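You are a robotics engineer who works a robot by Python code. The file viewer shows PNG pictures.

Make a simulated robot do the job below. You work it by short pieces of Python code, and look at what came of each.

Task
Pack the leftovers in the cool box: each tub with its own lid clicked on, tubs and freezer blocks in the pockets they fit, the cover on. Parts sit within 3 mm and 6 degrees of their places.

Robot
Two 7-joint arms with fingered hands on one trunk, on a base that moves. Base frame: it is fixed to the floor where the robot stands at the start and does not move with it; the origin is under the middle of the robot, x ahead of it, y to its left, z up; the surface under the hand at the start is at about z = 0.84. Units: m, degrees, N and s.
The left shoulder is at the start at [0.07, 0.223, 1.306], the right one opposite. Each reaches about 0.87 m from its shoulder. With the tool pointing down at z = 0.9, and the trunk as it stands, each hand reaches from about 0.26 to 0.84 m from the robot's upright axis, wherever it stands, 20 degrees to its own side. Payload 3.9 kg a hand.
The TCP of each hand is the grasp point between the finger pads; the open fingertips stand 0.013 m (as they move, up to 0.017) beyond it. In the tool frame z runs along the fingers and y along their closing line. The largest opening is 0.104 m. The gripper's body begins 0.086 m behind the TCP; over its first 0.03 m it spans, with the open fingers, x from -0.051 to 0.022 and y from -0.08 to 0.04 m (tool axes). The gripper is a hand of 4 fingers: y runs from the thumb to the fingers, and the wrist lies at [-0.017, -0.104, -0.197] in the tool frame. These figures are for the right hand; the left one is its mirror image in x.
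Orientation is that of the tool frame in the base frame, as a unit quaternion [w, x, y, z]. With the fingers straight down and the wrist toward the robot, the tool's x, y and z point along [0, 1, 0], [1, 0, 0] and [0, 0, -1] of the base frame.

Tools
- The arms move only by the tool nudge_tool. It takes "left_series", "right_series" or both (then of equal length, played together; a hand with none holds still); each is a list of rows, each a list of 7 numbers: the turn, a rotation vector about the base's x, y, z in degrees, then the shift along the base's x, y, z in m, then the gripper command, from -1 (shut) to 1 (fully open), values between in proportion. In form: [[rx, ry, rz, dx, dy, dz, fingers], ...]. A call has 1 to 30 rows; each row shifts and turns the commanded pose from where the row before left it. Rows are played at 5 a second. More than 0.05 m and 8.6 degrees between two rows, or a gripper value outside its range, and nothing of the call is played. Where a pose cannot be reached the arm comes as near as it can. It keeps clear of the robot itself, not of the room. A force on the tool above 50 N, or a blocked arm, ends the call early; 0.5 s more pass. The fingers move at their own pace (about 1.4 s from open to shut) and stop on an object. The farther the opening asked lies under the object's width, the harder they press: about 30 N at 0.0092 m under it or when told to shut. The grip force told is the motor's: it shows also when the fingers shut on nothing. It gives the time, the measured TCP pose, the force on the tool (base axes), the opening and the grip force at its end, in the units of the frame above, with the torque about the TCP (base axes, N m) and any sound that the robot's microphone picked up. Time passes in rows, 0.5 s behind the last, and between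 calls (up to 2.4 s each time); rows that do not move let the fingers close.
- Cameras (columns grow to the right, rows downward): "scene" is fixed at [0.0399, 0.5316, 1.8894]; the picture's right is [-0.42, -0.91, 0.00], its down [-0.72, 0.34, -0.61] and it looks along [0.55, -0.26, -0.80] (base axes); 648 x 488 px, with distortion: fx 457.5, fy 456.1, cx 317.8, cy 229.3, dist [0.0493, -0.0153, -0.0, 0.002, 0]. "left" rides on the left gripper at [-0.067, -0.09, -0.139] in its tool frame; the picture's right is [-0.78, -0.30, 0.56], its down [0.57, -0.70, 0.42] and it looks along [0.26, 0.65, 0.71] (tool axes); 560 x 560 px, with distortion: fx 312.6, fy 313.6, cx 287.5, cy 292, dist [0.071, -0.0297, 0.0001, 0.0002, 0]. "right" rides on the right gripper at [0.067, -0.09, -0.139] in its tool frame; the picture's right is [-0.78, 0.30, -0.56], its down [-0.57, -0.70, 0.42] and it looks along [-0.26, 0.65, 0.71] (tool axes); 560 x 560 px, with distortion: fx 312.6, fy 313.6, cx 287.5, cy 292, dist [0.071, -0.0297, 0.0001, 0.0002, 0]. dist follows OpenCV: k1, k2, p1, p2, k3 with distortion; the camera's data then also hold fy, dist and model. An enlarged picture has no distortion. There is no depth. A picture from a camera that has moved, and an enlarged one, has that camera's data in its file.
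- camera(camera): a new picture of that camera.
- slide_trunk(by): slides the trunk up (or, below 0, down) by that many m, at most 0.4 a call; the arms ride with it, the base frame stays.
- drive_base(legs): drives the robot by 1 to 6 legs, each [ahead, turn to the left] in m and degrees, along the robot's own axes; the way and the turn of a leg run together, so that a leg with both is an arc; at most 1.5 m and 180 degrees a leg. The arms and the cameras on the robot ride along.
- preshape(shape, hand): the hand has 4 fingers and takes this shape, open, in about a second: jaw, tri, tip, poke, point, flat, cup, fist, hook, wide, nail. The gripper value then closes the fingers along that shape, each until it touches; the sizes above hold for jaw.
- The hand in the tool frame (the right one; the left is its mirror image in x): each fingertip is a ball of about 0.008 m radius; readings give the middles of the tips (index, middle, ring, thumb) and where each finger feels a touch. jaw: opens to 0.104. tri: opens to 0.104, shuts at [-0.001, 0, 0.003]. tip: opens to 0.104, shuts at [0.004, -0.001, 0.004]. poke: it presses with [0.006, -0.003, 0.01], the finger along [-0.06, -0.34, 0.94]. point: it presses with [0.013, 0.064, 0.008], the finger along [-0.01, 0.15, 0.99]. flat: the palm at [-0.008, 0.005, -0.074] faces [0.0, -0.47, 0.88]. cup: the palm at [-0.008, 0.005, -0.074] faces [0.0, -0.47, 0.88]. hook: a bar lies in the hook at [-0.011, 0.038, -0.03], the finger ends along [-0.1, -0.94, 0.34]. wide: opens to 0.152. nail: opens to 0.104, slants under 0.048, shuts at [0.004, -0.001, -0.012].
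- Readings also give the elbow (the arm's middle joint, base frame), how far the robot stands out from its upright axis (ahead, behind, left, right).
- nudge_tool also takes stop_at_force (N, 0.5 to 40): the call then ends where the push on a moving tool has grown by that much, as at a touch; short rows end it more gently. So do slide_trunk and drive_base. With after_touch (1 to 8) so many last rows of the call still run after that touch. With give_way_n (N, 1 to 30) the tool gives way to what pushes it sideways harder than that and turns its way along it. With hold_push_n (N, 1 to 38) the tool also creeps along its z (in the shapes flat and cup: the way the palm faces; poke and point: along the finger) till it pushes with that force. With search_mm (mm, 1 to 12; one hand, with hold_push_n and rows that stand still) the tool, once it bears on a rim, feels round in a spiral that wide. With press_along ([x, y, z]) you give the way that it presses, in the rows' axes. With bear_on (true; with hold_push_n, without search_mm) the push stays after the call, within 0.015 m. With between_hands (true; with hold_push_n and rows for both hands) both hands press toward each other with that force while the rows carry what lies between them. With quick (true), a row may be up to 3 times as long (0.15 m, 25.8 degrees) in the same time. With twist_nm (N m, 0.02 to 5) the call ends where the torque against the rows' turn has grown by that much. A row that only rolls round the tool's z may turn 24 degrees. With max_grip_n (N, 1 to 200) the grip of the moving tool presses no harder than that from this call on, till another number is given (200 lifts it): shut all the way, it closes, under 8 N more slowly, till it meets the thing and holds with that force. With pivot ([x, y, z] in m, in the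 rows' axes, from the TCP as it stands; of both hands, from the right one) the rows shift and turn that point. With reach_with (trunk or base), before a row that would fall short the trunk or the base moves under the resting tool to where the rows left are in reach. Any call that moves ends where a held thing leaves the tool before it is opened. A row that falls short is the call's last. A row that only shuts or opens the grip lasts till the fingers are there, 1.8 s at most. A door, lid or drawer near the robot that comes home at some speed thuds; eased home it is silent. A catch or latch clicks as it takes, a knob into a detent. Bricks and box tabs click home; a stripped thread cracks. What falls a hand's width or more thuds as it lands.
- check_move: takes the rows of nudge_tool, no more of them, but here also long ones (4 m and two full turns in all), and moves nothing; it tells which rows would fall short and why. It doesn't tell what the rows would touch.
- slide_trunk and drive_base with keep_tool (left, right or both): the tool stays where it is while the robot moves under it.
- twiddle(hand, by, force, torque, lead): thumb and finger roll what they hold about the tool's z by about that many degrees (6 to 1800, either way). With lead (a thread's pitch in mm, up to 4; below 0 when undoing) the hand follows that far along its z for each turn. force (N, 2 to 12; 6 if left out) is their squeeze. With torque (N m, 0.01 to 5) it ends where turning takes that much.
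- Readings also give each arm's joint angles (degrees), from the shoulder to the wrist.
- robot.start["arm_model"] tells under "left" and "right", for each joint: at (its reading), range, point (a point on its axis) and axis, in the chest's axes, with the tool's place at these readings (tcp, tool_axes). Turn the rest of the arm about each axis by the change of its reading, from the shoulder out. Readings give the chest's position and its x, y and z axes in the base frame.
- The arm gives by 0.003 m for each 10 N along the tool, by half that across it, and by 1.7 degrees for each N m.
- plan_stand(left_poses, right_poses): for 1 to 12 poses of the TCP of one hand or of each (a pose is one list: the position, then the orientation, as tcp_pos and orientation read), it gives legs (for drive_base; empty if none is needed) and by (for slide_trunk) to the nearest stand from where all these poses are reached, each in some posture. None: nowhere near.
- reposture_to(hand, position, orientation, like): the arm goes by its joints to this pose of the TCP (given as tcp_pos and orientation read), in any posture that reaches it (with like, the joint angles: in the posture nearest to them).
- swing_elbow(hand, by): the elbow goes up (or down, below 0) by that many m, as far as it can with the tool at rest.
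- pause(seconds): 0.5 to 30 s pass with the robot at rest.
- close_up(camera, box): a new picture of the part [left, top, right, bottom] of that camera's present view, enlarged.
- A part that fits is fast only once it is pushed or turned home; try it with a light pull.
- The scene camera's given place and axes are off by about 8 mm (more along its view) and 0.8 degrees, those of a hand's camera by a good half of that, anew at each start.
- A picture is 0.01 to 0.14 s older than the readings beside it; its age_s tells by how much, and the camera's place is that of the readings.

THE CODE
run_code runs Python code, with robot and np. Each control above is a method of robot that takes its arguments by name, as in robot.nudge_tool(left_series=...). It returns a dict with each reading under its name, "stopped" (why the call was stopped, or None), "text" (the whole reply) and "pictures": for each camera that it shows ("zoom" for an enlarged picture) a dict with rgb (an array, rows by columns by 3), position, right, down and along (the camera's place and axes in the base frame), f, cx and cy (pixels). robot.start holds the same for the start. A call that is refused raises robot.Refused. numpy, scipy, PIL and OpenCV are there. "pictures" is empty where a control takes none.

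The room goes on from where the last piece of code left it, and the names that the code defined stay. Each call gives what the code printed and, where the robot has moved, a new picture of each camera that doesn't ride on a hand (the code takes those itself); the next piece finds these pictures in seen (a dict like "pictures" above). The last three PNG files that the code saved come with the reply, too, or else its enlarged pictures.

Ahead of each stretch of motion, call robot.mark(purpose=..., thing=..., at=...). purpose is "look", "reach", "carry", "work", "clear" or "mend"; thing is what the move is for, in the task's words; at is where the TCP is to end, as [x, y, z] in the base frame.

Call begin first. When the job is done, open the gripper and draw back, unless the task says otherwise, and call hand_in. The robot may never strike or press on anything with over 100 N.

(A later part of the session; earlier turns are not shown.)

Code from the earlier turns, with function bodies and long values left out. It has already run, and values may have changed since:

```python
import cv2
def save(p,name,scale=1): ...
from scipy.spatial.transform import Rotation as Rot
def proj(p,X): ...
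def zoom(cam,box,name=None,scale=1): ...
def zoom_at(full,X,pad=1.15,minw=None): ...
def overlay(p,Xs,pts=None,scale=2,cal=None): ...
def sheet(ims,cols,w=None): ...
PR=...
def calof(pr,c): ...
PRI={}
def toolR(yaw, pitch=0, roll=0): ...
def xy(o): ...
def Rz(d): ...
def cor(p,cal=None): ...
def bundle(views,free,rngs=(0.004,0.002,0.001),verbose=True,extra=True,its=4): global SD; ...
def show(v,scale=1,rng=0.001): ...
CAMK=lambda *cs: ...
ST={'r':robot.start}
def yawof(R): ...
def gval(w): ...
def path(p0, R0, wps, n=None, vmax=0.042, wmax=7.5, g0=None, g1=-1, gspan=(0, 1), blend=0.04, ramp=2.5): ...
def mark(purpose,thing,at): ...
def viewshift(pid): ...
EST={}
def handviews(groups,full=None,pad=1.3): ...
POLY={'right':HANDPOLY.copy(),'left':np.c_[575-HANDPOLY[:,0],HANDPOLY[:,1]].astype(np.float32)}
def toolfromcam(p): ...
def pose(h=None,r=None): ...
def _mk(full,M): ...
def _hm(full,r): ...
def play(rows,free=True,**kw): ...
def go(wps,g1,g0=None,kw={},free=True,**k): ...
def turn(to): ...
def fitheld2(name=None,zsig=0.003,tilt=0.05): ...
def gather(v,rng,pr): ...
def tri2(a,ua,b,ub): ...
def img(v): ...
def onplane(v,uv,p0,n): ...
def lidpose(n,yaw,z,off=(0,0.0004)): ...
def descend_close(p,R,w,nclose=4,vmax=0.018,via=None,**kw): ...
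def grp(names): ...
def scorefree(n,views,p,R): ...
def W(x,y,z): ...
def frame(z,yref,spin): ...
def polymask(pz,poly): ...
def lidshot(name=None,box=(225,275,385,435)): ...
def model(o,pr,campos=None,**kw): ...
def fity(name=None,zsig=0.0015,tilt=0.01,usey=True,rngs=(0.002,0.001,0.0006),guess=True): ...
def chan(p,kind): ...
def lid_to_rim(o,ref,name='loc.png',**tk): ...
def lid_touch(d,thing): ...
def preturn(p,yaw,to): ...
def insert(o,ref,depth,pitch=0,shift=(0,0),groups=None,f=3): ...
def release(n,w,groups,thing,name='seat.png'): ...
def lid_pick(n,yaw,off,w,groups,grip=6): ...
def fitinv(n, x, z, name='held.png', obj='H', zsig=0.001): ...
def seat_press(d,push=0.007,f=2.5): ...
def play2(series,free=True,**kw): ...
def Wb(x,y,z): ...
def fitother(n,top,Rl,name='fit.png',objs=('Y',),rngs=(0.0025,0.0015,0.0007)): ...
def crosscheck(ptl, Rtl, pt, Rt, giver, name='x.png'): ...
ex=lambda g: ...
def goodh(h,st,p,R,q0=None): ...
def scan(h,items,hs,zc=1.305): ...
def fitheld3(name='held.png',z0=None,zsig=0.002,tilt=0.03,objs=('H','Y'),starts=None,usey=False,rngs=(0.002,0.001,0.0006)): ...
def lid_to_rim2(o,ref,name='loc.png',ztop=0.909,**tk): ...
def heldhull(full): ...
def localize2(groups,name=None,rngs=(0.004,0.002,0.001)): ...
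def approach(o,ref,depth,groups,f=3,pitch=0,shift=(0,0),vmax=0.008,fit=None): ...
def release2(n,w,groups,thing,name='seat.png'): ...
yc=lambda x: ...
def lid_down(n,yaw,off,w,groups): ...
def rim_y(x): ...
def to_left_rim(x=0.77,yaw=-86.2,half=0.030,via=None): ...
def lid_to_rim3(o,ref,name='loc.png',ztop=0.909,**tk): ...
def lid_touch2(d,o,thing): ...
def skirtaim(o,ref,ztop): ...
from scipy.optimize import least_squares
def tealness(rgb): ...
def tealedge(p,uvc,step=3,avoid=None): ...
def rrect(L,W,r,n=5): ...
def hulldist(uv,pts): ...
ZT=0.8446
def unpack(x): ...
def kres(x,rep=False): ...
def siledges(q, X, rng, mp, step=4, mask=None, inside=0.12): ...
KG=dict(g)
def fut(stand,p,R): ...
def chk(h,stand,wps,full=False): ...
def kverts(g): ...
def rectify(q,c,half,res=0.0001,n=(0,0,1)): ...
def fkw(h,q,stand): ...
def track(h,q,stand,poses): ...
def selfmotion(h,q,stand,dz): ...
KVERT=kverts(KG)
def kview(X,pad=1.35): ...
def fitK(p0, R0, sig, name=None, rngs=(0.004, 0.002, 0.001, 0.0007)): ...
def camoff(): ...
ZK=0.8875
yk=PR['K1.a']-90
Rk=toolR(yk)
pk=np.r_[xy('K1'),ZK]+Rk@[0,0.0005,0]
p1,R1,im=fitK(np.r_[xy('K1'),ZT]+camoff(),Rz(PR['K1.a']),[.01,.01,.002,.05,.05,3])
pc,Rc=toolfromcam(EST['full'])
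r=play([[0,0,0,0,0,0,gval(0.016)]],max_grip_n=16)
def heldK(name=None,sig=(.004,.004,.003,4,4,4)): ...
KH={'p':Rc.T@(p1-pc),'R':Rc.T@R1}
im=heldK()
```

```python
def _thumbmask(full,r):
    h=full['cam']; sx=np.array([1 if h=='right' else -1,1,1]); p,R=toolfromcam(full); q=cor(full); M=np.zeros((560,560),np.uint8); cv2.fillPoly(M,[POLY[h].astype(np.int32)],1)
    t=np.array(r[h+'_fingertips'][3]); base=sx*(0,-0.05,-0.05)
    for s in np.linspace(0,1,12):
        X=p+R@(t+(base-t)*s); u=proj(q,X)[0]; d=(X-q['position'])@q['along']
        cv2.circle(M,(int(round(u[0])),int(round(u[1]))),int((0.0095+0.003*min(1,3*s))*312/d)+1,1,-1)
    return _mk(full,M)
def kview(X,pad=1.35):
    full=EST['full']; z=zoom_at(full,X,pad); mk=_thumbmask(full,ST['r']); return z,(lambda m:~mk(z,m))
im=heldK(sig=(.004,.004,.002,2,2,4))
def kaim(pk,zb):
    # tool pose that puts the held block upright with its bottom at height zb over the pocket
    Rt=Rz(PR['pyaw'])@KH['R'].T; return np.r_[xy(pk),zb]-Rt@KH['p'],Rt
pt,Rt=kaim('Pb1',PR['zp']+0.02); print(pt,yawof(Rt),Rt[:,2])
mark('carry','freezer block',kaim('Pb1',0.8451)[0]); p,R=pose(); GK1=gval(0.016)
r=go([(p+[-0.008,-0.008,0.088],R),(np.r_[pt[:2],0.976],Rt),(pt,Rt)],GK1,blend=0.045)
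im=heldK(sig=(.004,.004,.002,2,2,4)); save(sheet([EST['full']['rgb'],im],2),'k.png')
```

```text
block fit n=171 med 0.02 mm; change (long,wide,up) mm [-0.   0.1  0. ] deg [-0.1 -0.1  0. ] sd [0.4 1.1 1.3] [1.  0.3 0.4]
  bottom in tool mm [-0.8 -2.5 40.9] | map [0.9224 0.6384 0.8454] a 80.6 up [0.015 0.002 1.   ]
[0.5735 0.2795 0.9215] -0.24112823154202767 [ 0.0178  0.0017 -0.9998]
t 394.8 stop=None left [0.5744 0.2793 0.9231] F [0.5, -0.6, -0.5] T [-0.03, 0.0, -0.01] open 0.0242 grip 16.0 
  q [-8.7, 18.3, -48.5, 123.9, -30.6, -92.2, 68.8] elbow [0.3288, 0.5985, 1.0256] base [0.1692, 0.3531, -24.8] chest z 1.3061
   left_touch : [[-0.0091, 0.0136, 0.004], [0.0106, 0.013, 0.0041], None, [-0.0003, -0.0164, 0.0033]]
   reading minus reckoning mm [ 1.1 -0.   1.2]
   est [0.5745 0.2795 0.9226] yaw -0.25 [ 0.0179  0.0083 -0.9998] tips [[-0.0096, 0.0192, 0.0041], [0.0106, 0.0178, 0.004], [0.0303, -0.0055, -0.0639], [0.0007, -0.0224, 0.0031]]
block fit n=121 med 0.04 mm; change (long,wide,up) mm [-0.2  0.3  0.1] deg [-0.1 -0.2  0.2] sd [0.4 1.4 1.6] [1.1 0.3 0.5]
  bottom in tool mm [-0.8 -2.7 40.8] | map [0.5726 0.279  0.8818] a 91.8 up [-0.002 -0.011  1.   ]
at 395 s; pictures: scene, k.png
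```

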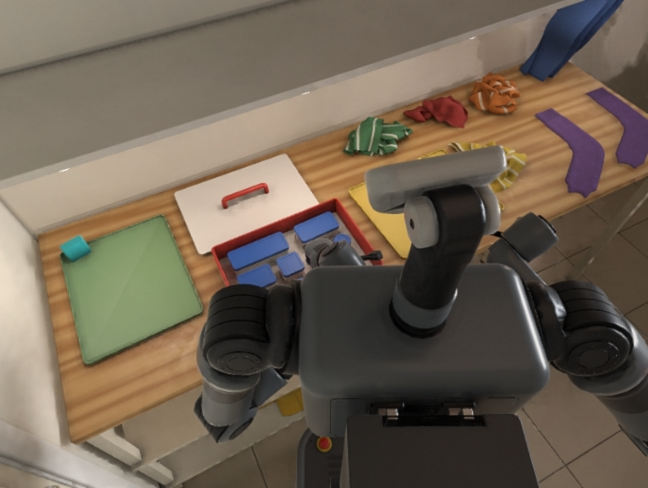

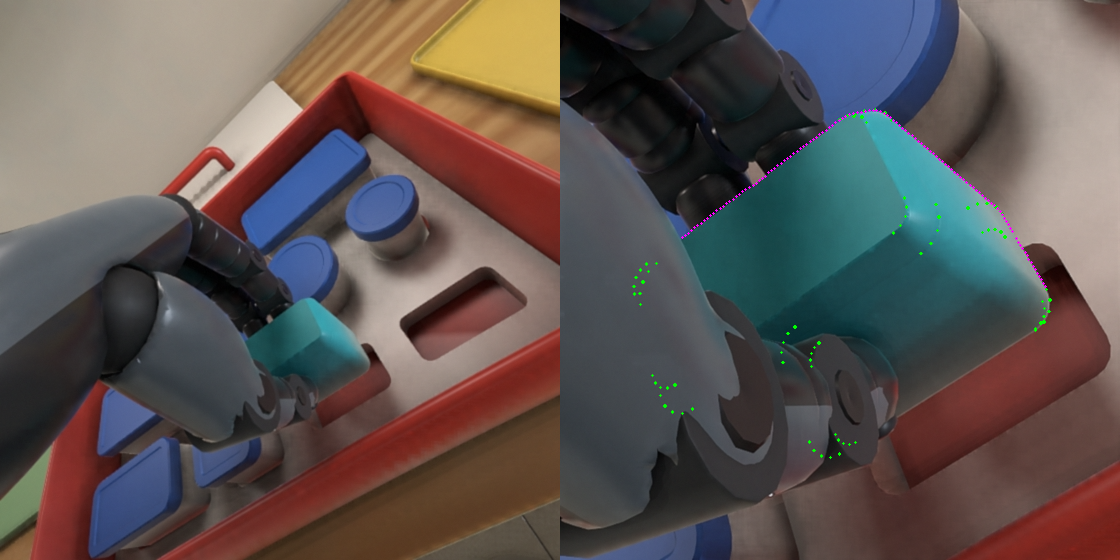

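```python
def localK(groups,name=None,extraV=None):
    vs=handviews(groups); pid=vs[0]['pid']; old={k:PRI[k] for k in CAMK(pid)}; full=EST['full']; pc,Rc=toolfromcam(full)
    M=np.zeros((560,560),np.uint8)
    if KH.get('p') is not None: cv2.fillConvexPoly(M,cv2.convexHull(proj(cor(full),(KVERT@KH['R'].T+KH['p'])@Rc.T+pc).round().astype(np.int32)),1)
    if extraV is not None: cv2.fillConvexPoly(M,cv2.convexHull(proj(cor(full),extraV).round().astype(np.int32)),1)
    mk=_hm(full,ST['r']); mk.M|=cv2.dilate(M,np.ones((5,5),np.uint8))
    for v in vs: v['mask']=mk
    for i in range(3,6): PRI[pid+str(i)]=(old[pid+str(i)][0],0.002)
    bundle(vs,CAMK(pid),rngs=(0.004,0.002,0.001),extra=False); PRI.update(old)
    p=pc+viewshift(pid); print('localized',p,'shift mm',((p-EST['p'])*1000).round(2),'rot',np.degrees(calof(PR,pid)[:3]).round(2),'sd',(np.array([SD[k] for k in CAMK(pid)[3:]])*1000).round(2))
    EST['p'],EST['var']=p,0.0002**2
    if name: save(sheet([show(v) for v in vs],3),name)
    return vs
def kerr(pk):
    p,R=pose(); b_=p+R@KH['p']; Rk=R@KH['R']; print('block bottom off its pocket mm',((b_[:2]-xy(pk))*1000).round(1),'above foam %.1f'%((b_[2]-PR['zp'])*1000),'turn %.1f'%(np.degrees(np.arctan2(Rk[1,0],Rk[0,0]))-PR['pyaw']),'lean',np.degrees(Rk[:2,2]).round(1))
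vs=localK([['Pb1'],['Pb2'],['Bin']],'loc.png'); kerr('Pb1')
```

```text
v101_ Pb1:65/0.07 Pb2:132/0.04 Bin:40/0.09
localized [0.5751 0.2788 0.9222] shift mm [ 0.66 -0.69 -0.46] rot [-0.   -0.01 -0.01] sd [0.23 0.21 0.24]
block bottom off its pocket mm [ 1.5 -0.5] above foam 20.7 turn 0.2 lean [-0.1 -0.6]
at 395 s; pictures: loc.png
```

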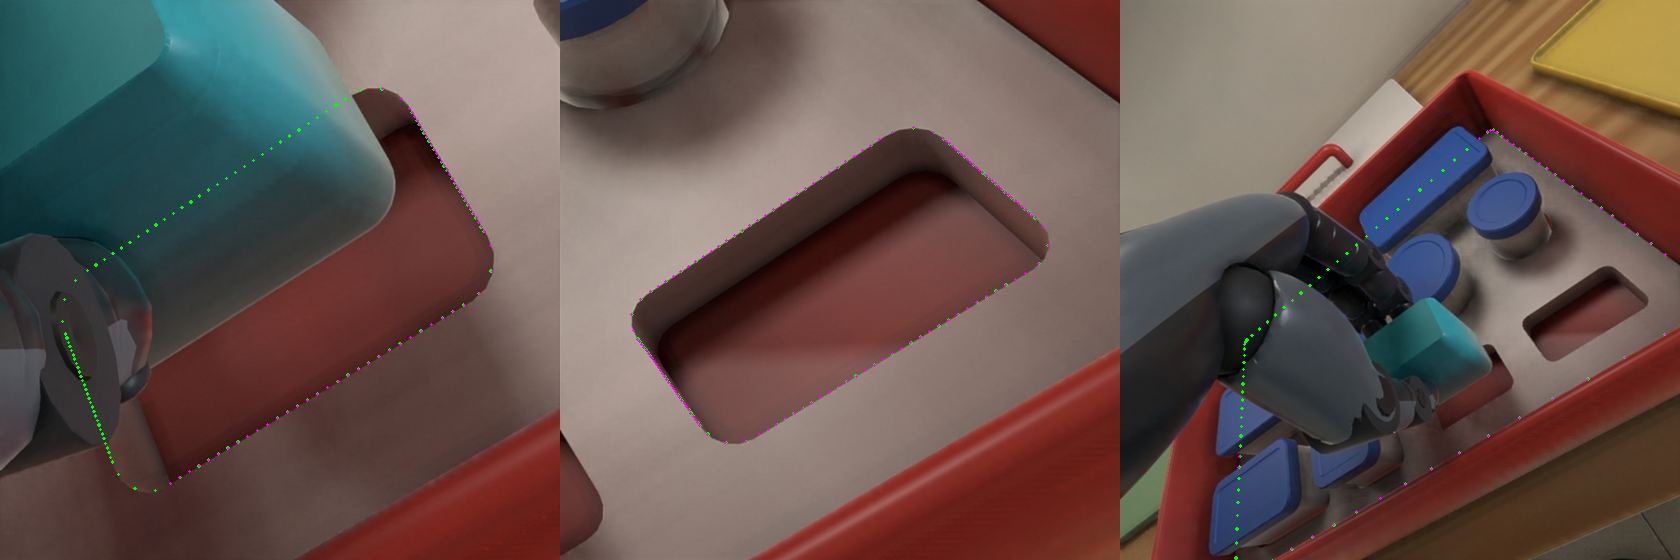

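```python
pt,Rt=kaim('Pb1',0.8451-0.0005); p,R=pose(); print(pt-p)
r=go([(np.r_[pt[:2],p[2]-0.012],Rt),(pt,Rt)],GK1,kw=dict(stop_at_force=4),vmax=0.005,blend=0.003,ramp=1)
im=heldK(sig=(.003,.003,.002,2,2,3)); vs=localK([['Pb2'],['Bin']]); kerr('Pb1'); save(sheet([EST['full']['rgb'],im],2),'k.png')
```

```text
[-0.0014  0.001  -0.0367]
t 397.0 stop=None left [0.5743 0.2783 0.8855] F [-0.3, 0.2, -0.7] T [0.0, 0.0, 0.04] open 0.0242 grip 15.7 
  q [-10.5, 19.2, -48.5, 119.3, -31.0, -86.2, 72.1] elbow [0.322, 0.6065, 1.0279] base [0.1692, 0.3531, -24.8] chest z 1.3061
   left_touch : [[-0.0093, 0.0136, 0.0038], [0.0109, 0.0133, 0.0035], None, [0.0005, -0.0153, 0.0032]]
   reading minus reckoning mm [ 0.9 -0.9  0.2]
   est [0.5741 0.2795 0.8855] yaw -0.25 [ 0.0141  0.0015 -0.9999] tips [[-0.0096, 0.0192, 0.0041], [0.0106, 0.0178, 0.004], [0.0303, -0.0055, -0.0639], [0.0007, -0.0224, 0.0031]]
block fit n=91 med 0.05 mm; change (long,wide,up) mm [ 0.1 -0.  -0.1] deg [ 0.1 -0.4  0.5] sd [0.5 1.5 1.7] [1.8 0.7 0.6]
  bottom in tool mm [-0.4 -2.7 40.9] | map [0.5719 0.2791 0.8446] a 92.3 up [ 0.004 -0.012  1.   ]
v102_ Pb2:132/0.04 Bin:34/0.15
localized [0.5745 0.2793 0.8861] shift mm [ 0.4  -0.16  0.52] rot [-0.01 -0.02 -0.01] sd [0.24 0.17 0.3 ]
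block bottom off its pocket mm [0.6 0.1] above foam -15.4 turn 0.7 lean [ 0.2 -0.7]
at 397 s; pictures: scene, k.png
```

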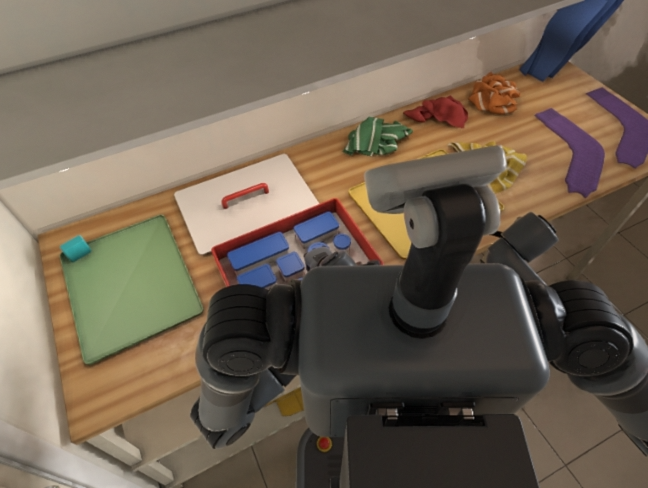

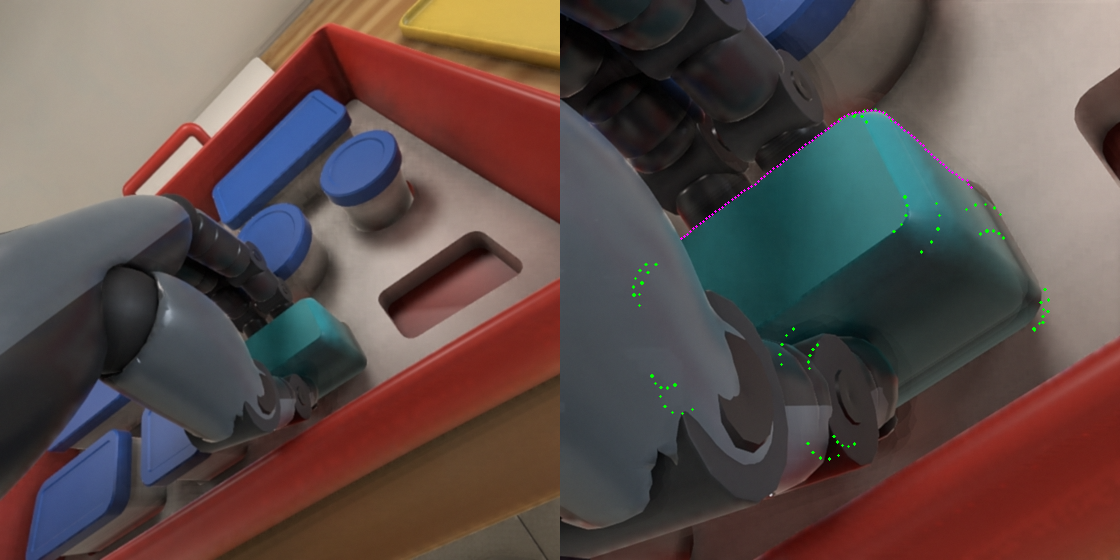

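```python
p,R=pose(); mark('clear','freezer block',p+[0,0,0.07])
rows,pts=path(p,R,[(p+[0,0,0.07],R)],g1=gval(0.036))
r=play([[0,0,0,0,0,0,gval(0.036)]]+rows)
KH={'p':None}
vs=localK([['Pb2'],['Bin']],extraV=KVERT@Rz(PR['pyaw']).T+np.r_[xy('Pb1'),0.8451])
def seatedK(pk):
    p1,R1,im=fitK(np.r_[xy(pk),0.8451]+camoff(),Rz(PR['pyaw']),[.003,.003,.003,2,2,3],rngs=(0.002,0.001,0.0007)); return im
im=seatedK('Pb1'); save(sheet([EST['full']['rgb'],im],2),'k.png')
```

```text
t 399.2 stop=None left [0.5747 0.2796 0.9545] F [0.2, 0.0, 0.4] T [0.02, 0.0, 0.04] open 0.0356 grip 0.0 
  q [-7.5, 16.9, -47.7, 128.2, -30.1, -96.9, 65.4] elbow [0.3318, 0.5888, 1.0246] base [0.1692, 0.3531, -24.8] chest z 1.3082
   reading minus reckoning mm [ 0.6  0.5 -1.1]
   est [0.5748 0.2795 0.9556] yaw -0.22 [ 0.0127 -0.0013 -0.9999] tips [[-0.009, 0.025, 0.004], [0.0109, 0.025, 0.0035], [0.03, -0.0064, -0.0539], [0.0006, -0.0267, 0.0032]]
v103_ Pb2:132/0.02 Bin:41/0.09
localized [0.5749 0.2797 0.9548] shift mm [ 0.14  0.22 -0.78] rot [-0.01 -0.01  0.  ] sd [0.31 0.23 0.26]
block fit n=104 med 0.06 mm; change (long,wide,up) mm [-0.1 -1.3 -2.4] deg [ 0.  -0.3  1.1] sd [0.2 0.3 0.6] [1.8 0.7 0.4]
at 399 s; pictures: scene, k.png
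```

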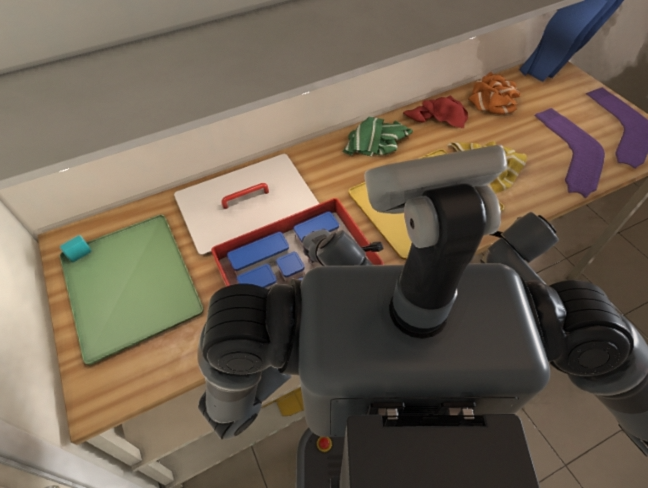

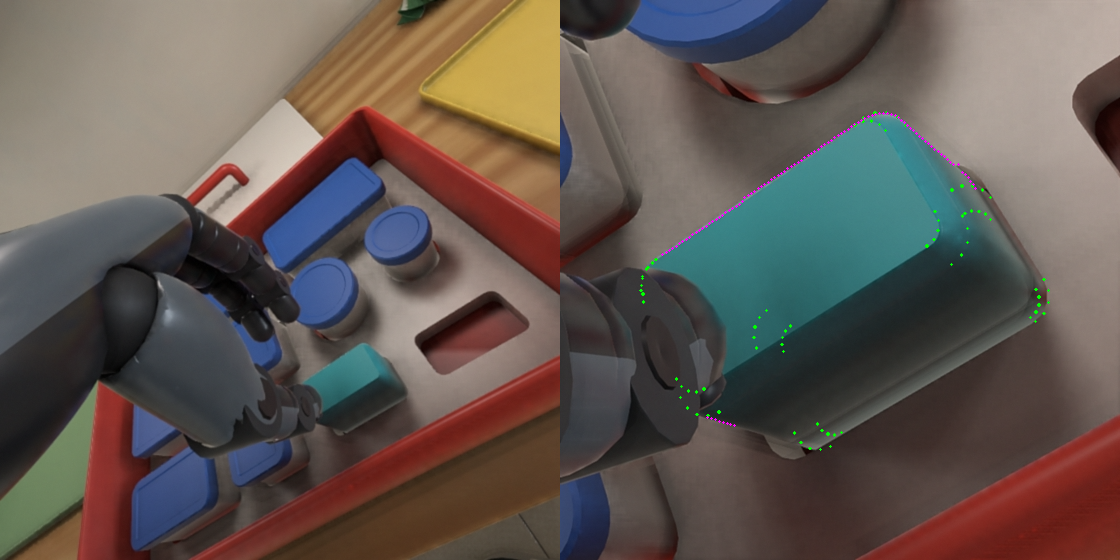

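```python
yk=PR['K2.a']-90; Rk=toolR(yk); pk=np.r_[xy('K2'),0.888]+Rk@[0,0.001,0]; mark('reach','freezer block',pk)
r=go([(np.r_[0.78,0.58,0.958],toolR(8)),(pk+[0,0,0.05],Rk),(pk,Rk)],gval(0.050),g0=gval(0.036),blend=0.03)
p1,R1,im=fitK(np.r_[xy('K2'),ZT]+camoff(),Rz(PR['K2.a']),[.01,.01,.002,.05,.05,3]); pc,Rc=toolfromcam(EST['full'])
print('block bottom in tool',Rc.T@(p1-pc),'map',p1-camoff(),np.degrees(np.arctan2(R1[1,0],R1[0,0])))
save(sheet([EST['full']['rgb'],im],2),'k.png')
```

```text
t 403.9 stop=None left [0.956  0.8394 0.8878] F [0.0, 0.2, 0.1] T [0.03, 0.01, -0.01] open 0.0489 grip 0.0 
  q [35.1, 56.8, -19.0, 19.3, 66.5, -35.7, -1.4] elbow [0.5679, 0.652, 1.1997] base [0.1692, 0.3531, -24.8] chest z 1.3052
   reading minus reckoning mm [-1.7 -0.4 -0.1]
   est [0.9561 0.8394 0.8879] yaw 16.12 [ 0.0021 -0.0065 -1.    ] tips [[-0.0097, 0.0329, 0.0041], [0.011, 0.0336, 0.0047], [0.03, -0.0064, -0.0539], [0.0003, -0.0328, 0.0022]]
block fit n=175 med 0.03 mm; change (long,wide,up) mm [-0.5  0.3  0.2] deg [ 0.  -0.   0.2] sd [0.1 0.2 0.3] [0.  0.  0.3]
block bottom in tool [-0.0003  0.0003  0.0431] map [0.9566 0.8389 0.8448] 106.4054355288427
at 404 s; pictures: scene, k.png
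```

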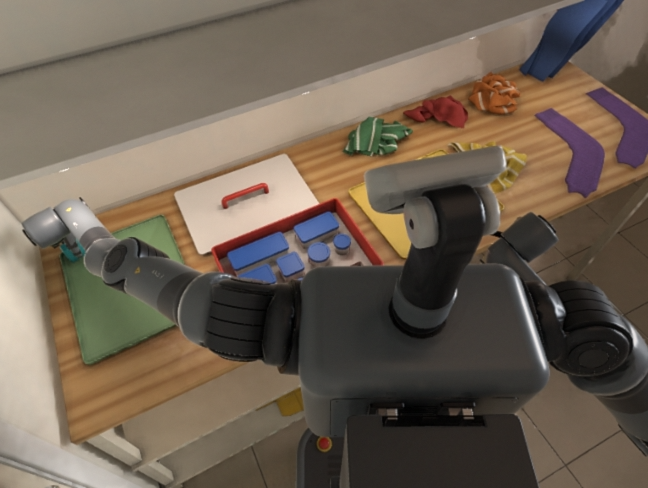

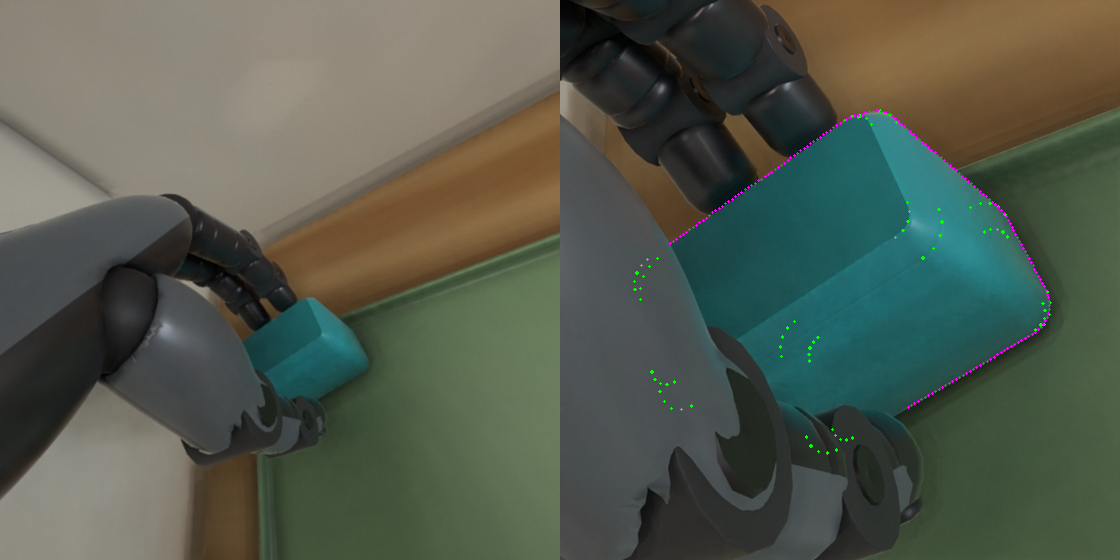

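```python
KH={'p':Rc.T@(p1-pc),'R':Rc.T@R1}
r=play([[0,0,0,0,0,0,GK1]],max_grip_n=16)
im=heldK(sig=(.003,.003,.001,1,1,4)); save(sheet([EST['full']['rgb'],im],2),'k.png')
```

```text
t 405.2 stop=None left [0.956  0.8393 0.8878] F [-0.4, 0.7, -0.1] T [0.0, 0.0, 0.06] open 0.0262 grip 15.4 
  q [35.1, 56.9, -19.3, 19.4, 66.8, -35.8, -1.3] elbow [0.5671, 0.65, 1.1971] base [0.1692, 0.3531, -24.8] chest z 1.3052
   left_mean force : [-0.03, 0.32, 0.14]
   left_touch : [[-0.0083, 0.015, 0.0031], [0.0106, 0.014, 0.0044], None, [-0.0001, -0.0156, 0.0024]]
   reading minus reckoning mm [-0.1 -0.1  0. ]
   est [0.9561 0.8393 0.8879] yaw 16.08 [ 0.0007 -0.0075 -1.    ] tips [[-0.0083, 0.0205, 0.0031], [0.011, 0.0188, 0.0042], [0.0296, -0.0062, -0.0583], [0.0004, -0.0209, 0.0015]]
block fit n=173 med 0.02 mm; change (long,wide,up) mm [1.2 1.5 0.3] deg [ 0.6 -0.3  2.1] sd [0.2 0.6 0.8] [0.6 0.3 0.3]
  bottom in tool mm [ 1.  -1.7 42.8] | map [0.9543 0.8395 0.8451] a 108.4 up [ 0.013 -0.001  1.   ]
at 405 s; pictures: scene, k.png
```

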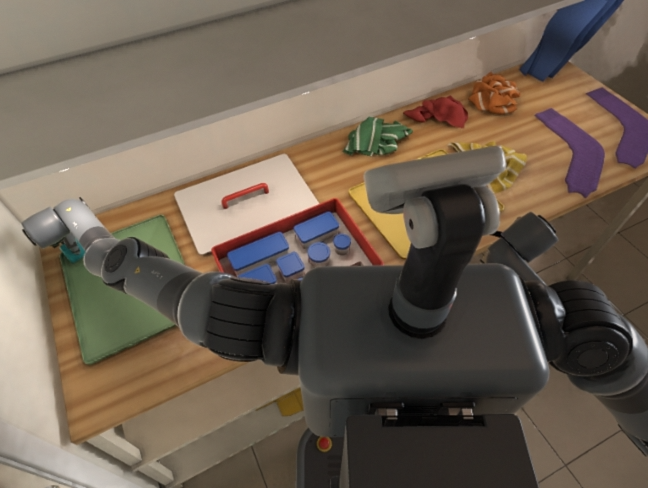

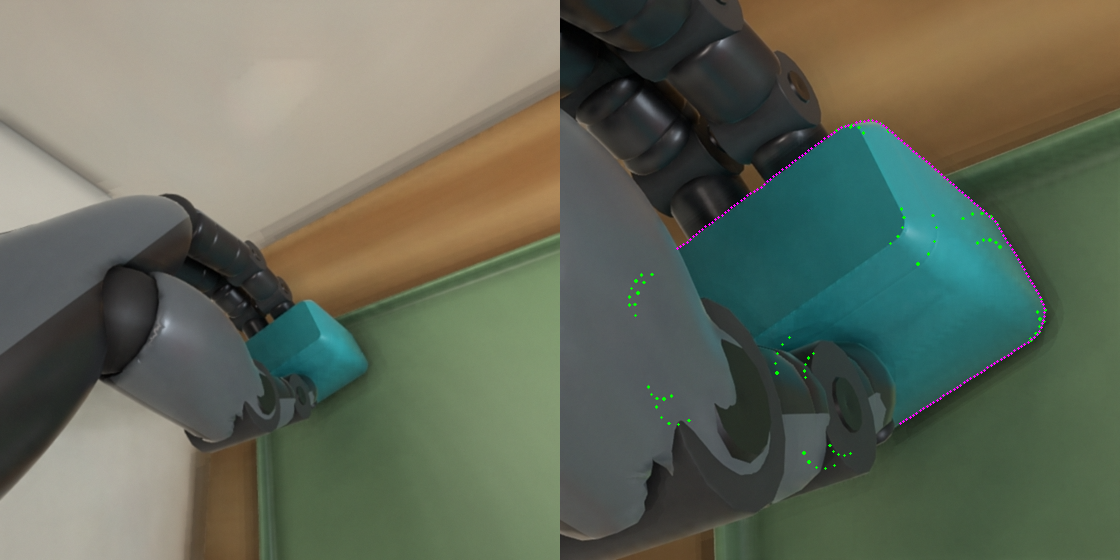

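```python
pt,Rt=kaim('Pb2',PR['zp']+0.02); print(pt,yawof(Rt),Rt[:,2]); p,R=pose()
wps=[(p+[-0.006,-0.006,0.04],R),(np.r_[0.87,0.69,0.978],toolR(12)),(np.r_[pt[:2],0.978],Rt),(pt,Rt)]
rows,pts=path(p,R,wps,g1=GK1,blend=0.04); b=ST['r']['robot x, y, heading']; stand=(b[0],b[1],b[2],1.305)
Rs_=[R]
for w in rows: Rs_.append(Rot.from_rotvec(np.radians(w[:3])).as_matrix()@Rs_[-1])
o=track('left',np.array(ST['r']['left_joint angles']),stand,[(a_,b_,None) for a_,b_ in zip(pts,Rs_)]); print(len(rows),'elbow max y',max(e[1] for _,e,_ in o),o[-1][0].round(0))
if max(e[1] for _,e,_ in o)<0.79:
    mark('carry','freezer block',kaim('Pb2',0.8451)[0])
    r=go(wps,GK1,blend=0.04)
    im=heldK(sig=(.003,.003,.001,1,1,3)); vs=localK([['Pb2'],['Bin']]); kerr('Pb2'); save(sheet([EST['full']['rgb'],im]+[show(v) for v in vs],2),'k.png')
```

```text
[0.5751 0.1963 0.9234] -0.7466111681191844 [ 0.0109 -0.0122 -0.9999]
23 elbow max y 0.7129790606509514 [  6.  11. -55. 112. -26. -98.  76.]
t 410.5 stop=None left [0.5729 0.1967 0.9237] F [-0.7, -0.7, -0.8] T [-0.03, 0.0, -0.03] open 0.0242 grip 16.0 
  q [5.4, 12.7, -55.1, 112.8, -25.9, -97.9, 76.5] elbow [0.3835, 0.5397, 1.0248] base [0.1692, 0.3531, -24.8] chest z 1.3065
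   left_touch : [[-0.0095, 0.0144, 0.004], [0.0114, 0.0128, 0.0036], None, [0.0013, -0.0146, 0.0027]]
   reading minus reckoning mm [-2.1  1.9  0.8]
   est [0.5731 0.198  0.9241] yaw -0.88 [ 0.0118 -0.0051 -0.9999] tips [[-0.0084, 0.0199, 0.004], [0.011, 0.0188, 0.0042], [0.0297, -0.004, -0.0633], [0.0004, -0.0209, 0.0015]]
block fit n=89 med 0.05 mm; change (long,wide,up) mm [-0.3  0.6 -0.1] deg [ 0.3 -1.4 -1.1] sd [0.3 0.8 1. ] [1.  0.6 0.6]
  bottom in tool mm [ 1.6 -2.5 42.8] | map [0.5712 0.1995 0.8812] a 90.4 up [ 0.005 -0.031  1.   ]
v104_ Pb2:57/0.02 Bin:19/0.61
localized [0.5734 0.1982 0.9226] shift mm [ 0.27  0.11 -1.46] rot [ 0.01 -0.01 -0.  ] sd [0.37 0.33 0.75]
block bottom off its pocket mm [-2.5  2.8] above foam 19.2 turn -1.2 lean [ 0.3 -1.8]
at 410 s; pictures: scene, k.png
```

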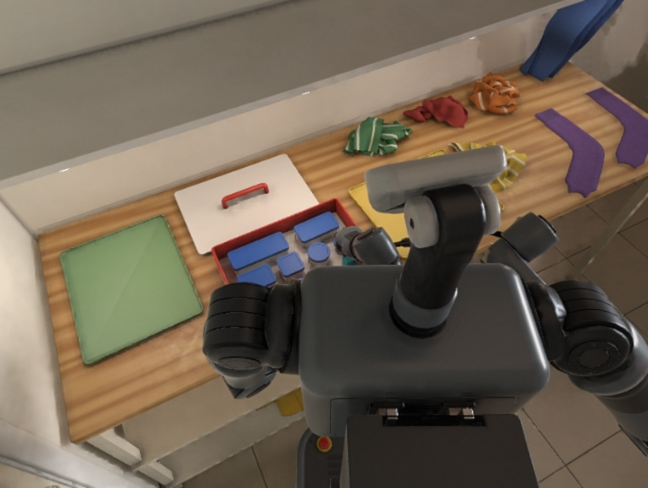

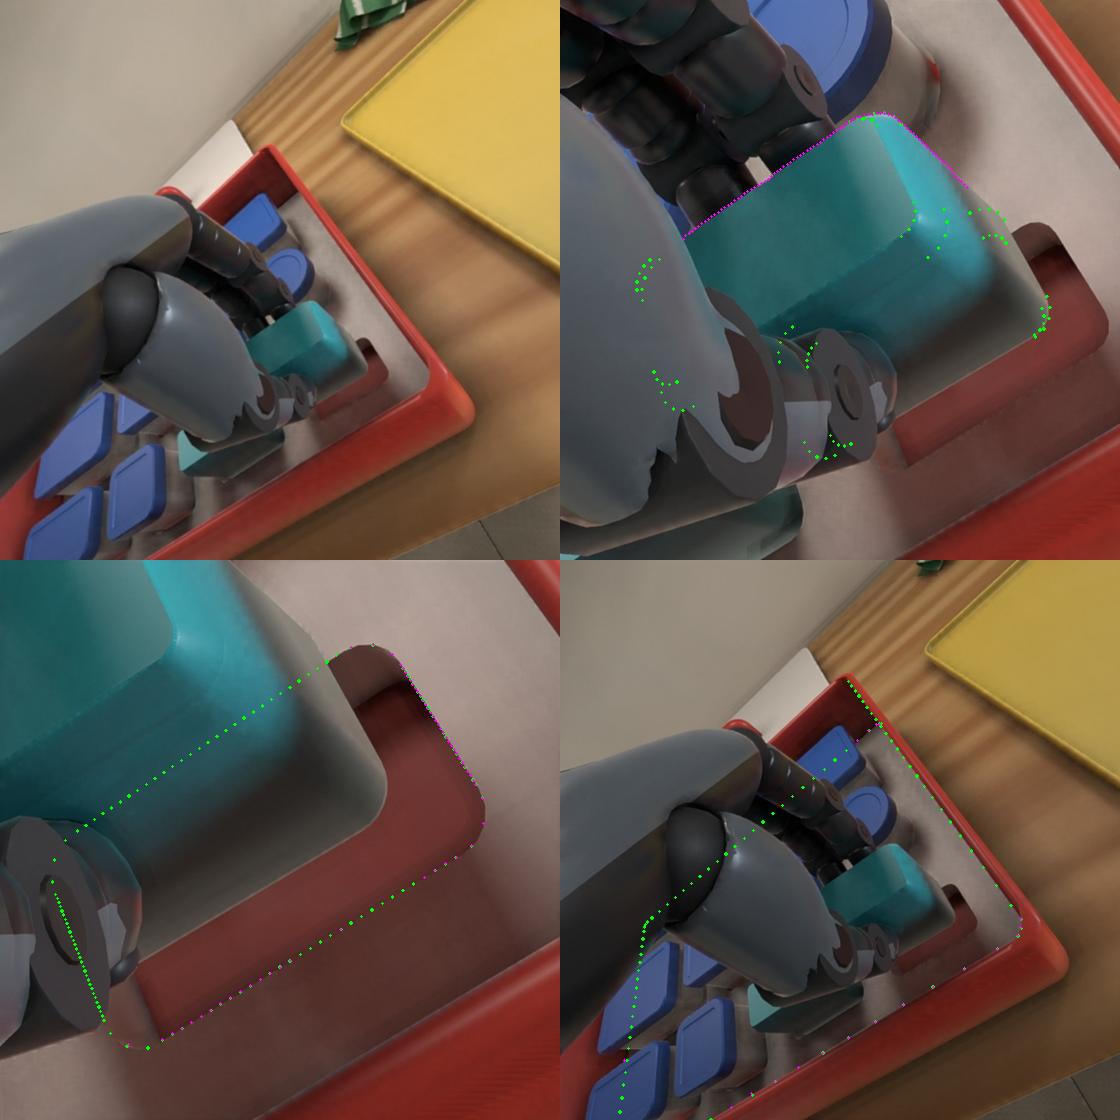

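```python
_se=siledges
def siledges(q,X,rng,mp,step=4,mask=None,inside=None): return _se(q,X,rng,mp,step,mask,INS[0])
INS=[-9]
pc,Rc=toolfromcam(EST['full']); p1,R1,im=fitK(pc+Rc@KH['p'],Rc@KH['R'],(.003,.003,.001,1.5,2,3),'k.png',rngs=(0.0012,0.0008,0.0006)); KH['p'],KH['R']=Rc.T@(p1-pc),Rc.T@R1; print(KH['p']); kerr('Pb2')
```

```text
block fit n=173 med 0.04 mm; change (long,wide,up) mm [ 0.  -0.2 -0.2] deg [-0.1 -0.4  0.2] sd [0.2 0.7 0.9] [0.6 0.3 0.3]
[ 0.0019 -0.0023  0.043 ]
block bottom off its pocket mm [-2.2  3.1] above foam 19.0 turn -1.0 lean [ 0.2 -2.1]
at 410 s; pictures: k.png
```

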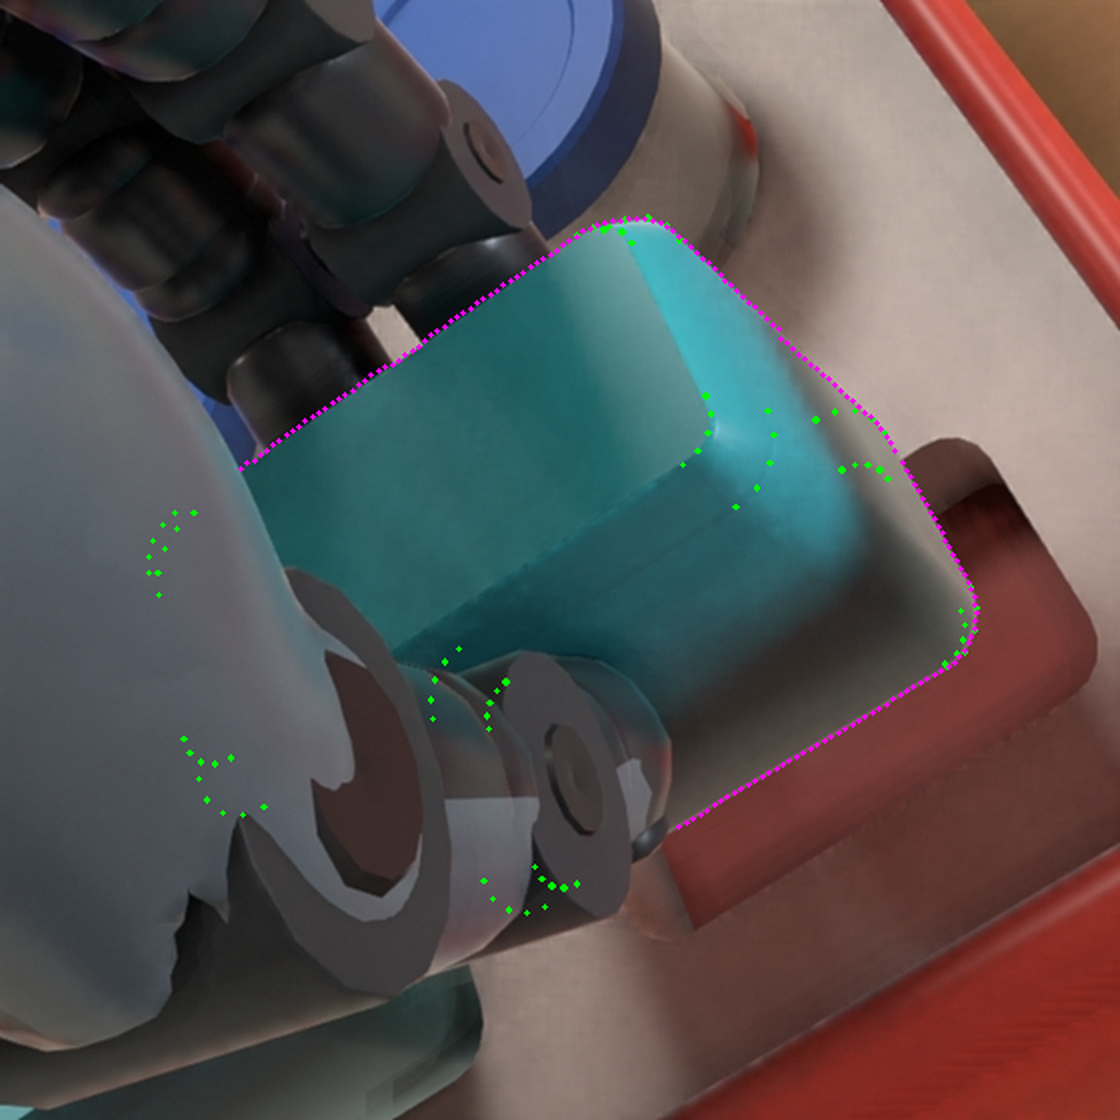

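```python
pt,Rt=kaim('Pb2',0.8451-0.001); p,R=pose(); print(pt-p)
r=go([(np.r_[pt[:2],p[2]-0.011],Rt),(pt,Rt)],GK1,kw=dict(stop_at_force=4),vmax=0.005,blend=0.003,ramp=1)
INS=[0.12]; kerr('Pb2'); z=zoom('left',[230,250,430,450]); save(sheet([EST['full']['rgb'],z['rgb']],2),'k.png')
```

```text
[ 0.0021 -0.0014 -0.0355]
t 412.6 stop=stopped in row 8 (left hand): the force on the tool changed by as much as was asked; the commanded pose now lies on the row's line, as far along as the tool got left [0.5763 0.1936 0.8993] F [-0.4, 1.3, 0.2] T [0.02, 0.02, 0.01] open 0.0235 grip 16.2 
  q [4.5, 13.7, -55.2, 109.9, -25.8, -93.0, 80.4] elbow [0.3779, 0.5454, 1.024] base [0.1692, 0.3531, -24.8] chest z 1.3055
   left_touch : [[-0.0091, 0.0139, 0.0043], [0.0102, 0.0138, 0.0034], None, [0.0011, -0.0155, 0.0028]]
   est [0.5771 0.1947 0.8988] yaw 0.30 [ 0.0116 -0.0434 -0.999 ] tips [[-0.0091, 0.0196, 0.0033], [0.011, 0.0188, 0.0042], [0.0297, -0.004, -0.0633], [0.001, -0.0212, 0.0021]]
block bottom off its pocket mm [ 1.5 -2.1] above foam -4.8 turn 0.2 lean [0.2 0.1]
at 413 s; pictures: scene, k.png
```

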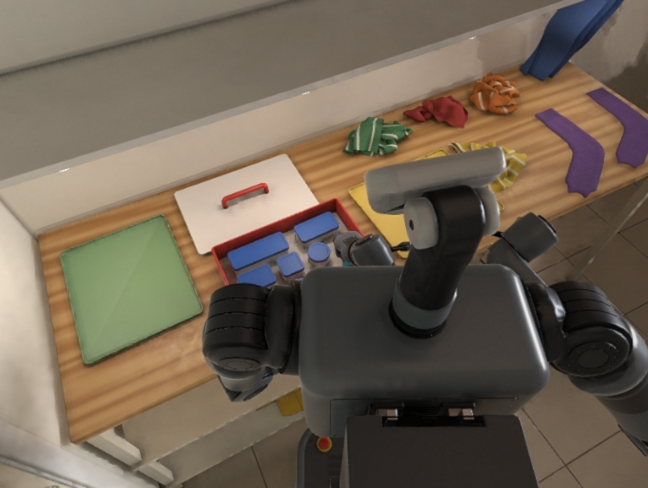

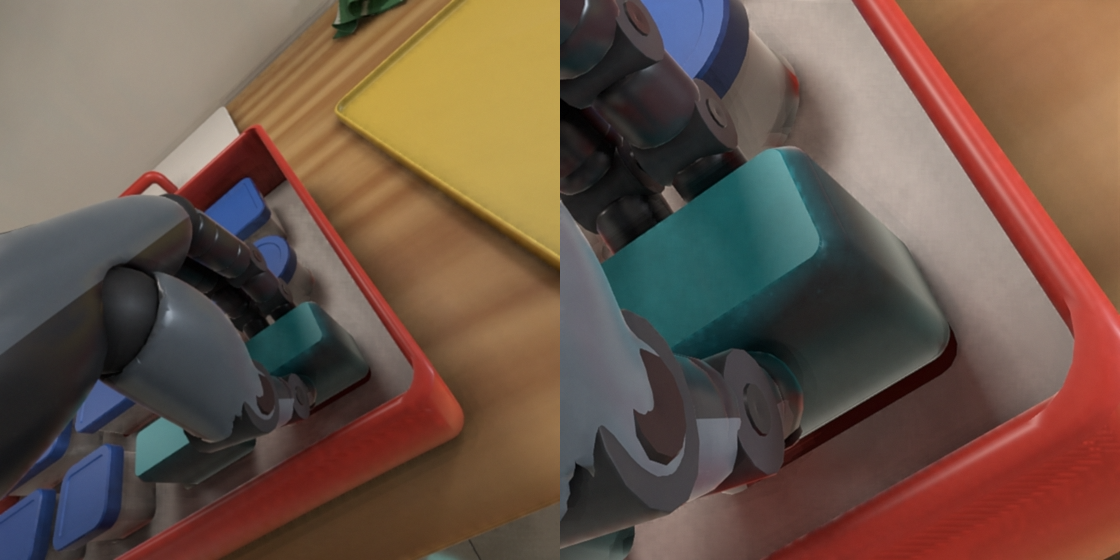

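```python
INS=[-9]
pc,Rc=toolfromcam(EST['full']); p1,R1,im=fitK(pc+Rc@KH['p'],Rc@KH['R'],(.002,.002,.001,1.5,2,3),rngs=(0.0012,0.0008,0.0006)); KH['p'],KH['R']=Rc.T@(p1-pc),Rc.T@R1; print(KH['p']); kerr('Pb2')
INS=[0.12]
e0=(EST['p'].copy(),EST['var']); vs=localK([['Pb2'],['Bin']]); kerr('Pb2'); save(sheet([im]+[show(v) for v in vs],3),'k.png')
```

```text
block fit n=175 med 0.04 mm; change (long,wide,up) mm [0.2 0.4 0.3] deg [ 0.6  0.3 -0.2] sd [0.2 0.6 0.8] [0.6 0.3 0.4]
[ 0.0019 -0.0031  0.0426]
block bottom off its pocket mm [ 0.6 -2.2] above foam -4.5 turn -0.0 lean [0.8 0.4]
v105_ Pb2:25/0.01 Bin:15/0.16
localized [0.5775 0.1951 0.8983] shift mm [ 0.34  0.41 -0.45] rot [ 0. -0. -0.] sd [0.37 0.31 0.66]
block bottom off its pocket mm [ 0.9 -1.7] above foam -5.0 turn -0.0 lean [0.8 0.4]
at 413 s; pictures: k.png
```

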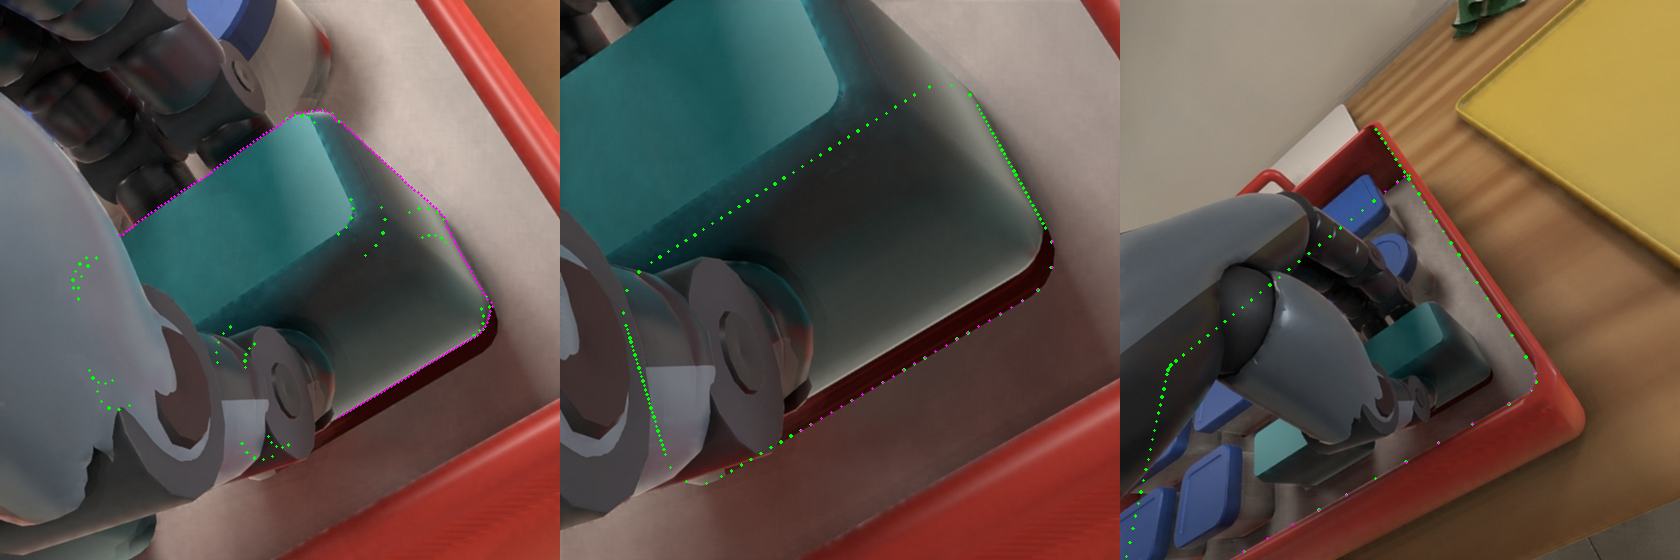

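```python
rows=[[0,0,0,-0.0013,0.0018,0,GK1]]+[[0,0,0,0,0,-0.00385,GK1]]*3
r=play(rows,stop_at_force=5); kerr('Pb2'); z=zoom('left',[230,250,430,450]); save(sheet([EST['full']['rgb'],z['rgb']],2),'k.png')
```

```text
t 414.5 stop=None left [0.5738 0.1951 0.8877] F [0.3, -0.1, 0.4] T [-0.03, -0.01, 0.0] open 0.0233 grip 16.3 
  q [3.6, 14.2, -55.6, 109.1, -26.3, -91.4, 81.4] elbow [0.3775, 0.5513, 1.0215] base [0.1692, 0.3531, -24.8] chest z 1.3056
   left_touch : [[-0.0089, 0.0138, 0.0031], [0.0111, 0.014, 0.0039], None, [-0.0006, -0.016, 0.0033]]
   reading minus reckoning mm [-2.  -0.7  1.6]
   est [0.5755 0.1967 0.8873] yaw 0.22 [ 0.0143 -0.0458 -0.9989] tips [[-0.0077, 0.0187, 0.0042], [0.011, 0.0188, 0.0042], [0.0297, -0.004, -0.0633], [0.0001, -0.0218, 0.003]]
block bottom off its pocket mm [-0.9 -0.3] above foam -16.0 turn -0.1 lean [0.7 0.5]
at 414 s; pictures: scene, k.png
```

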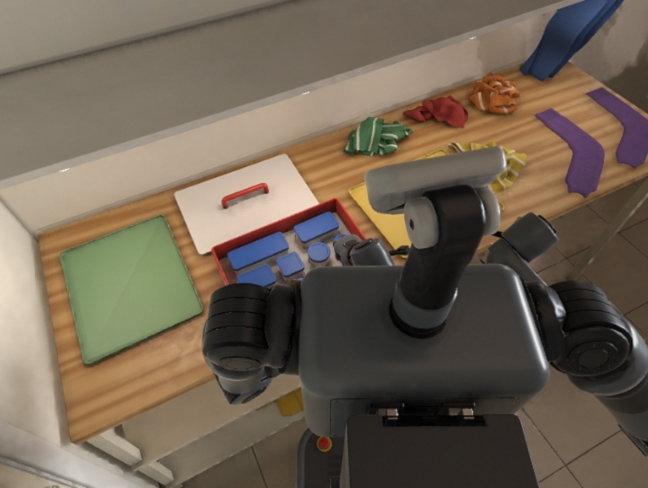

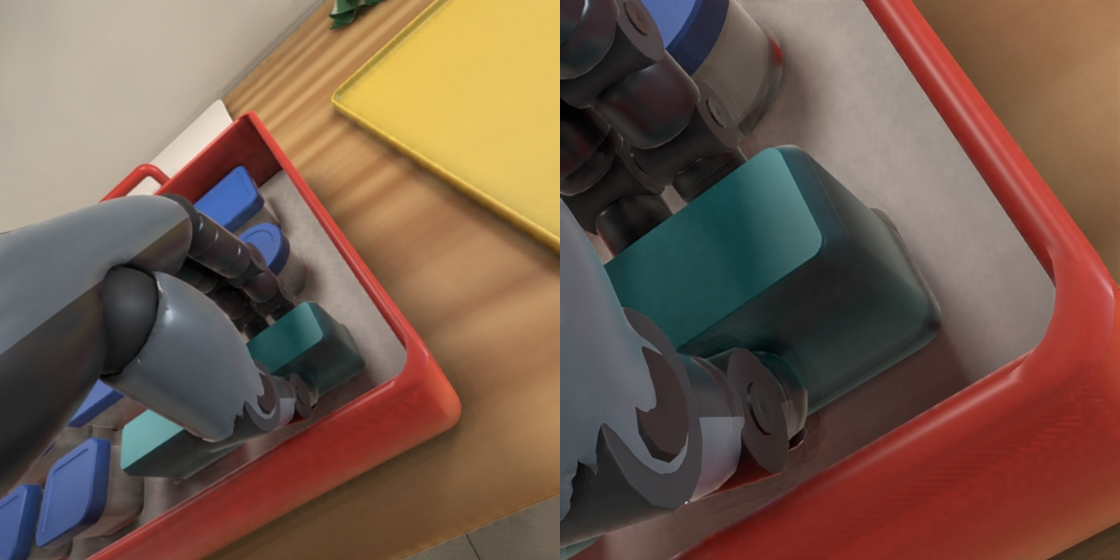

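```python
p,R=pose(); mark('clear','freezer block',p+[0,0,0.075])
rows,pts=path(p,R,[(p+[0,0,0.075],R)],g1=gval(0.036))
r=play([[0,0,0,0,0,0,gval(0.036)]]+rows)
KH={'p':None}
ims=[seatedK('Pb2'),seatedK('Pb1')]; zs=zoom('scene',[200,180,400,330]); save(sheet([EST['full']['rgb']]+ims+[zs['rgb']],2),'k.png')
```

```text
t 416.7 stop=None left [0.5763 0.1984 0.9622] F [-0.9, -0.3, 0.0] T [-0.02, 0.0, 0.02] open 0.0362 grip 0.1 
  q [6.9, 11.8, -53.3, 118.0, -25.2, -102.3, 74.7] elbow [0.3872, 0.5328, 1.021] base [0.1692, 0.3531, -24.8] chest z 1.3056
   reading minus reckoning mm [1.2 1.9 0.7]
   est [0.5762 0.1977 0.9627] yaw 0.17 [ 0.0132 -0.0464 -0.9988] tips [[-0.0083, 0.0261, 0.0037], [0.0106, 0.0263, 0.0044], [0.0299, -0.0074, -0.0541], [-0.0002, -0.0269, 0.0032]]
block fit n=73 med 0.08 mm; change (long,wide,up) mm [-1.2  1.3 -0.6] deg [-0.3  0.7  1. ] sd [0.4 1.3 2.7] [1.9 1.5 0.8]
block fit n=8 med 0.10 mm; change (long,wide,up) mm [-1.3 -0.2 -0.9] deg [0.  0.  0.2] sd [1.9 1.3 2.3] [2.  2.  2.8]
at 417 s; pictures: scene, k.png
```

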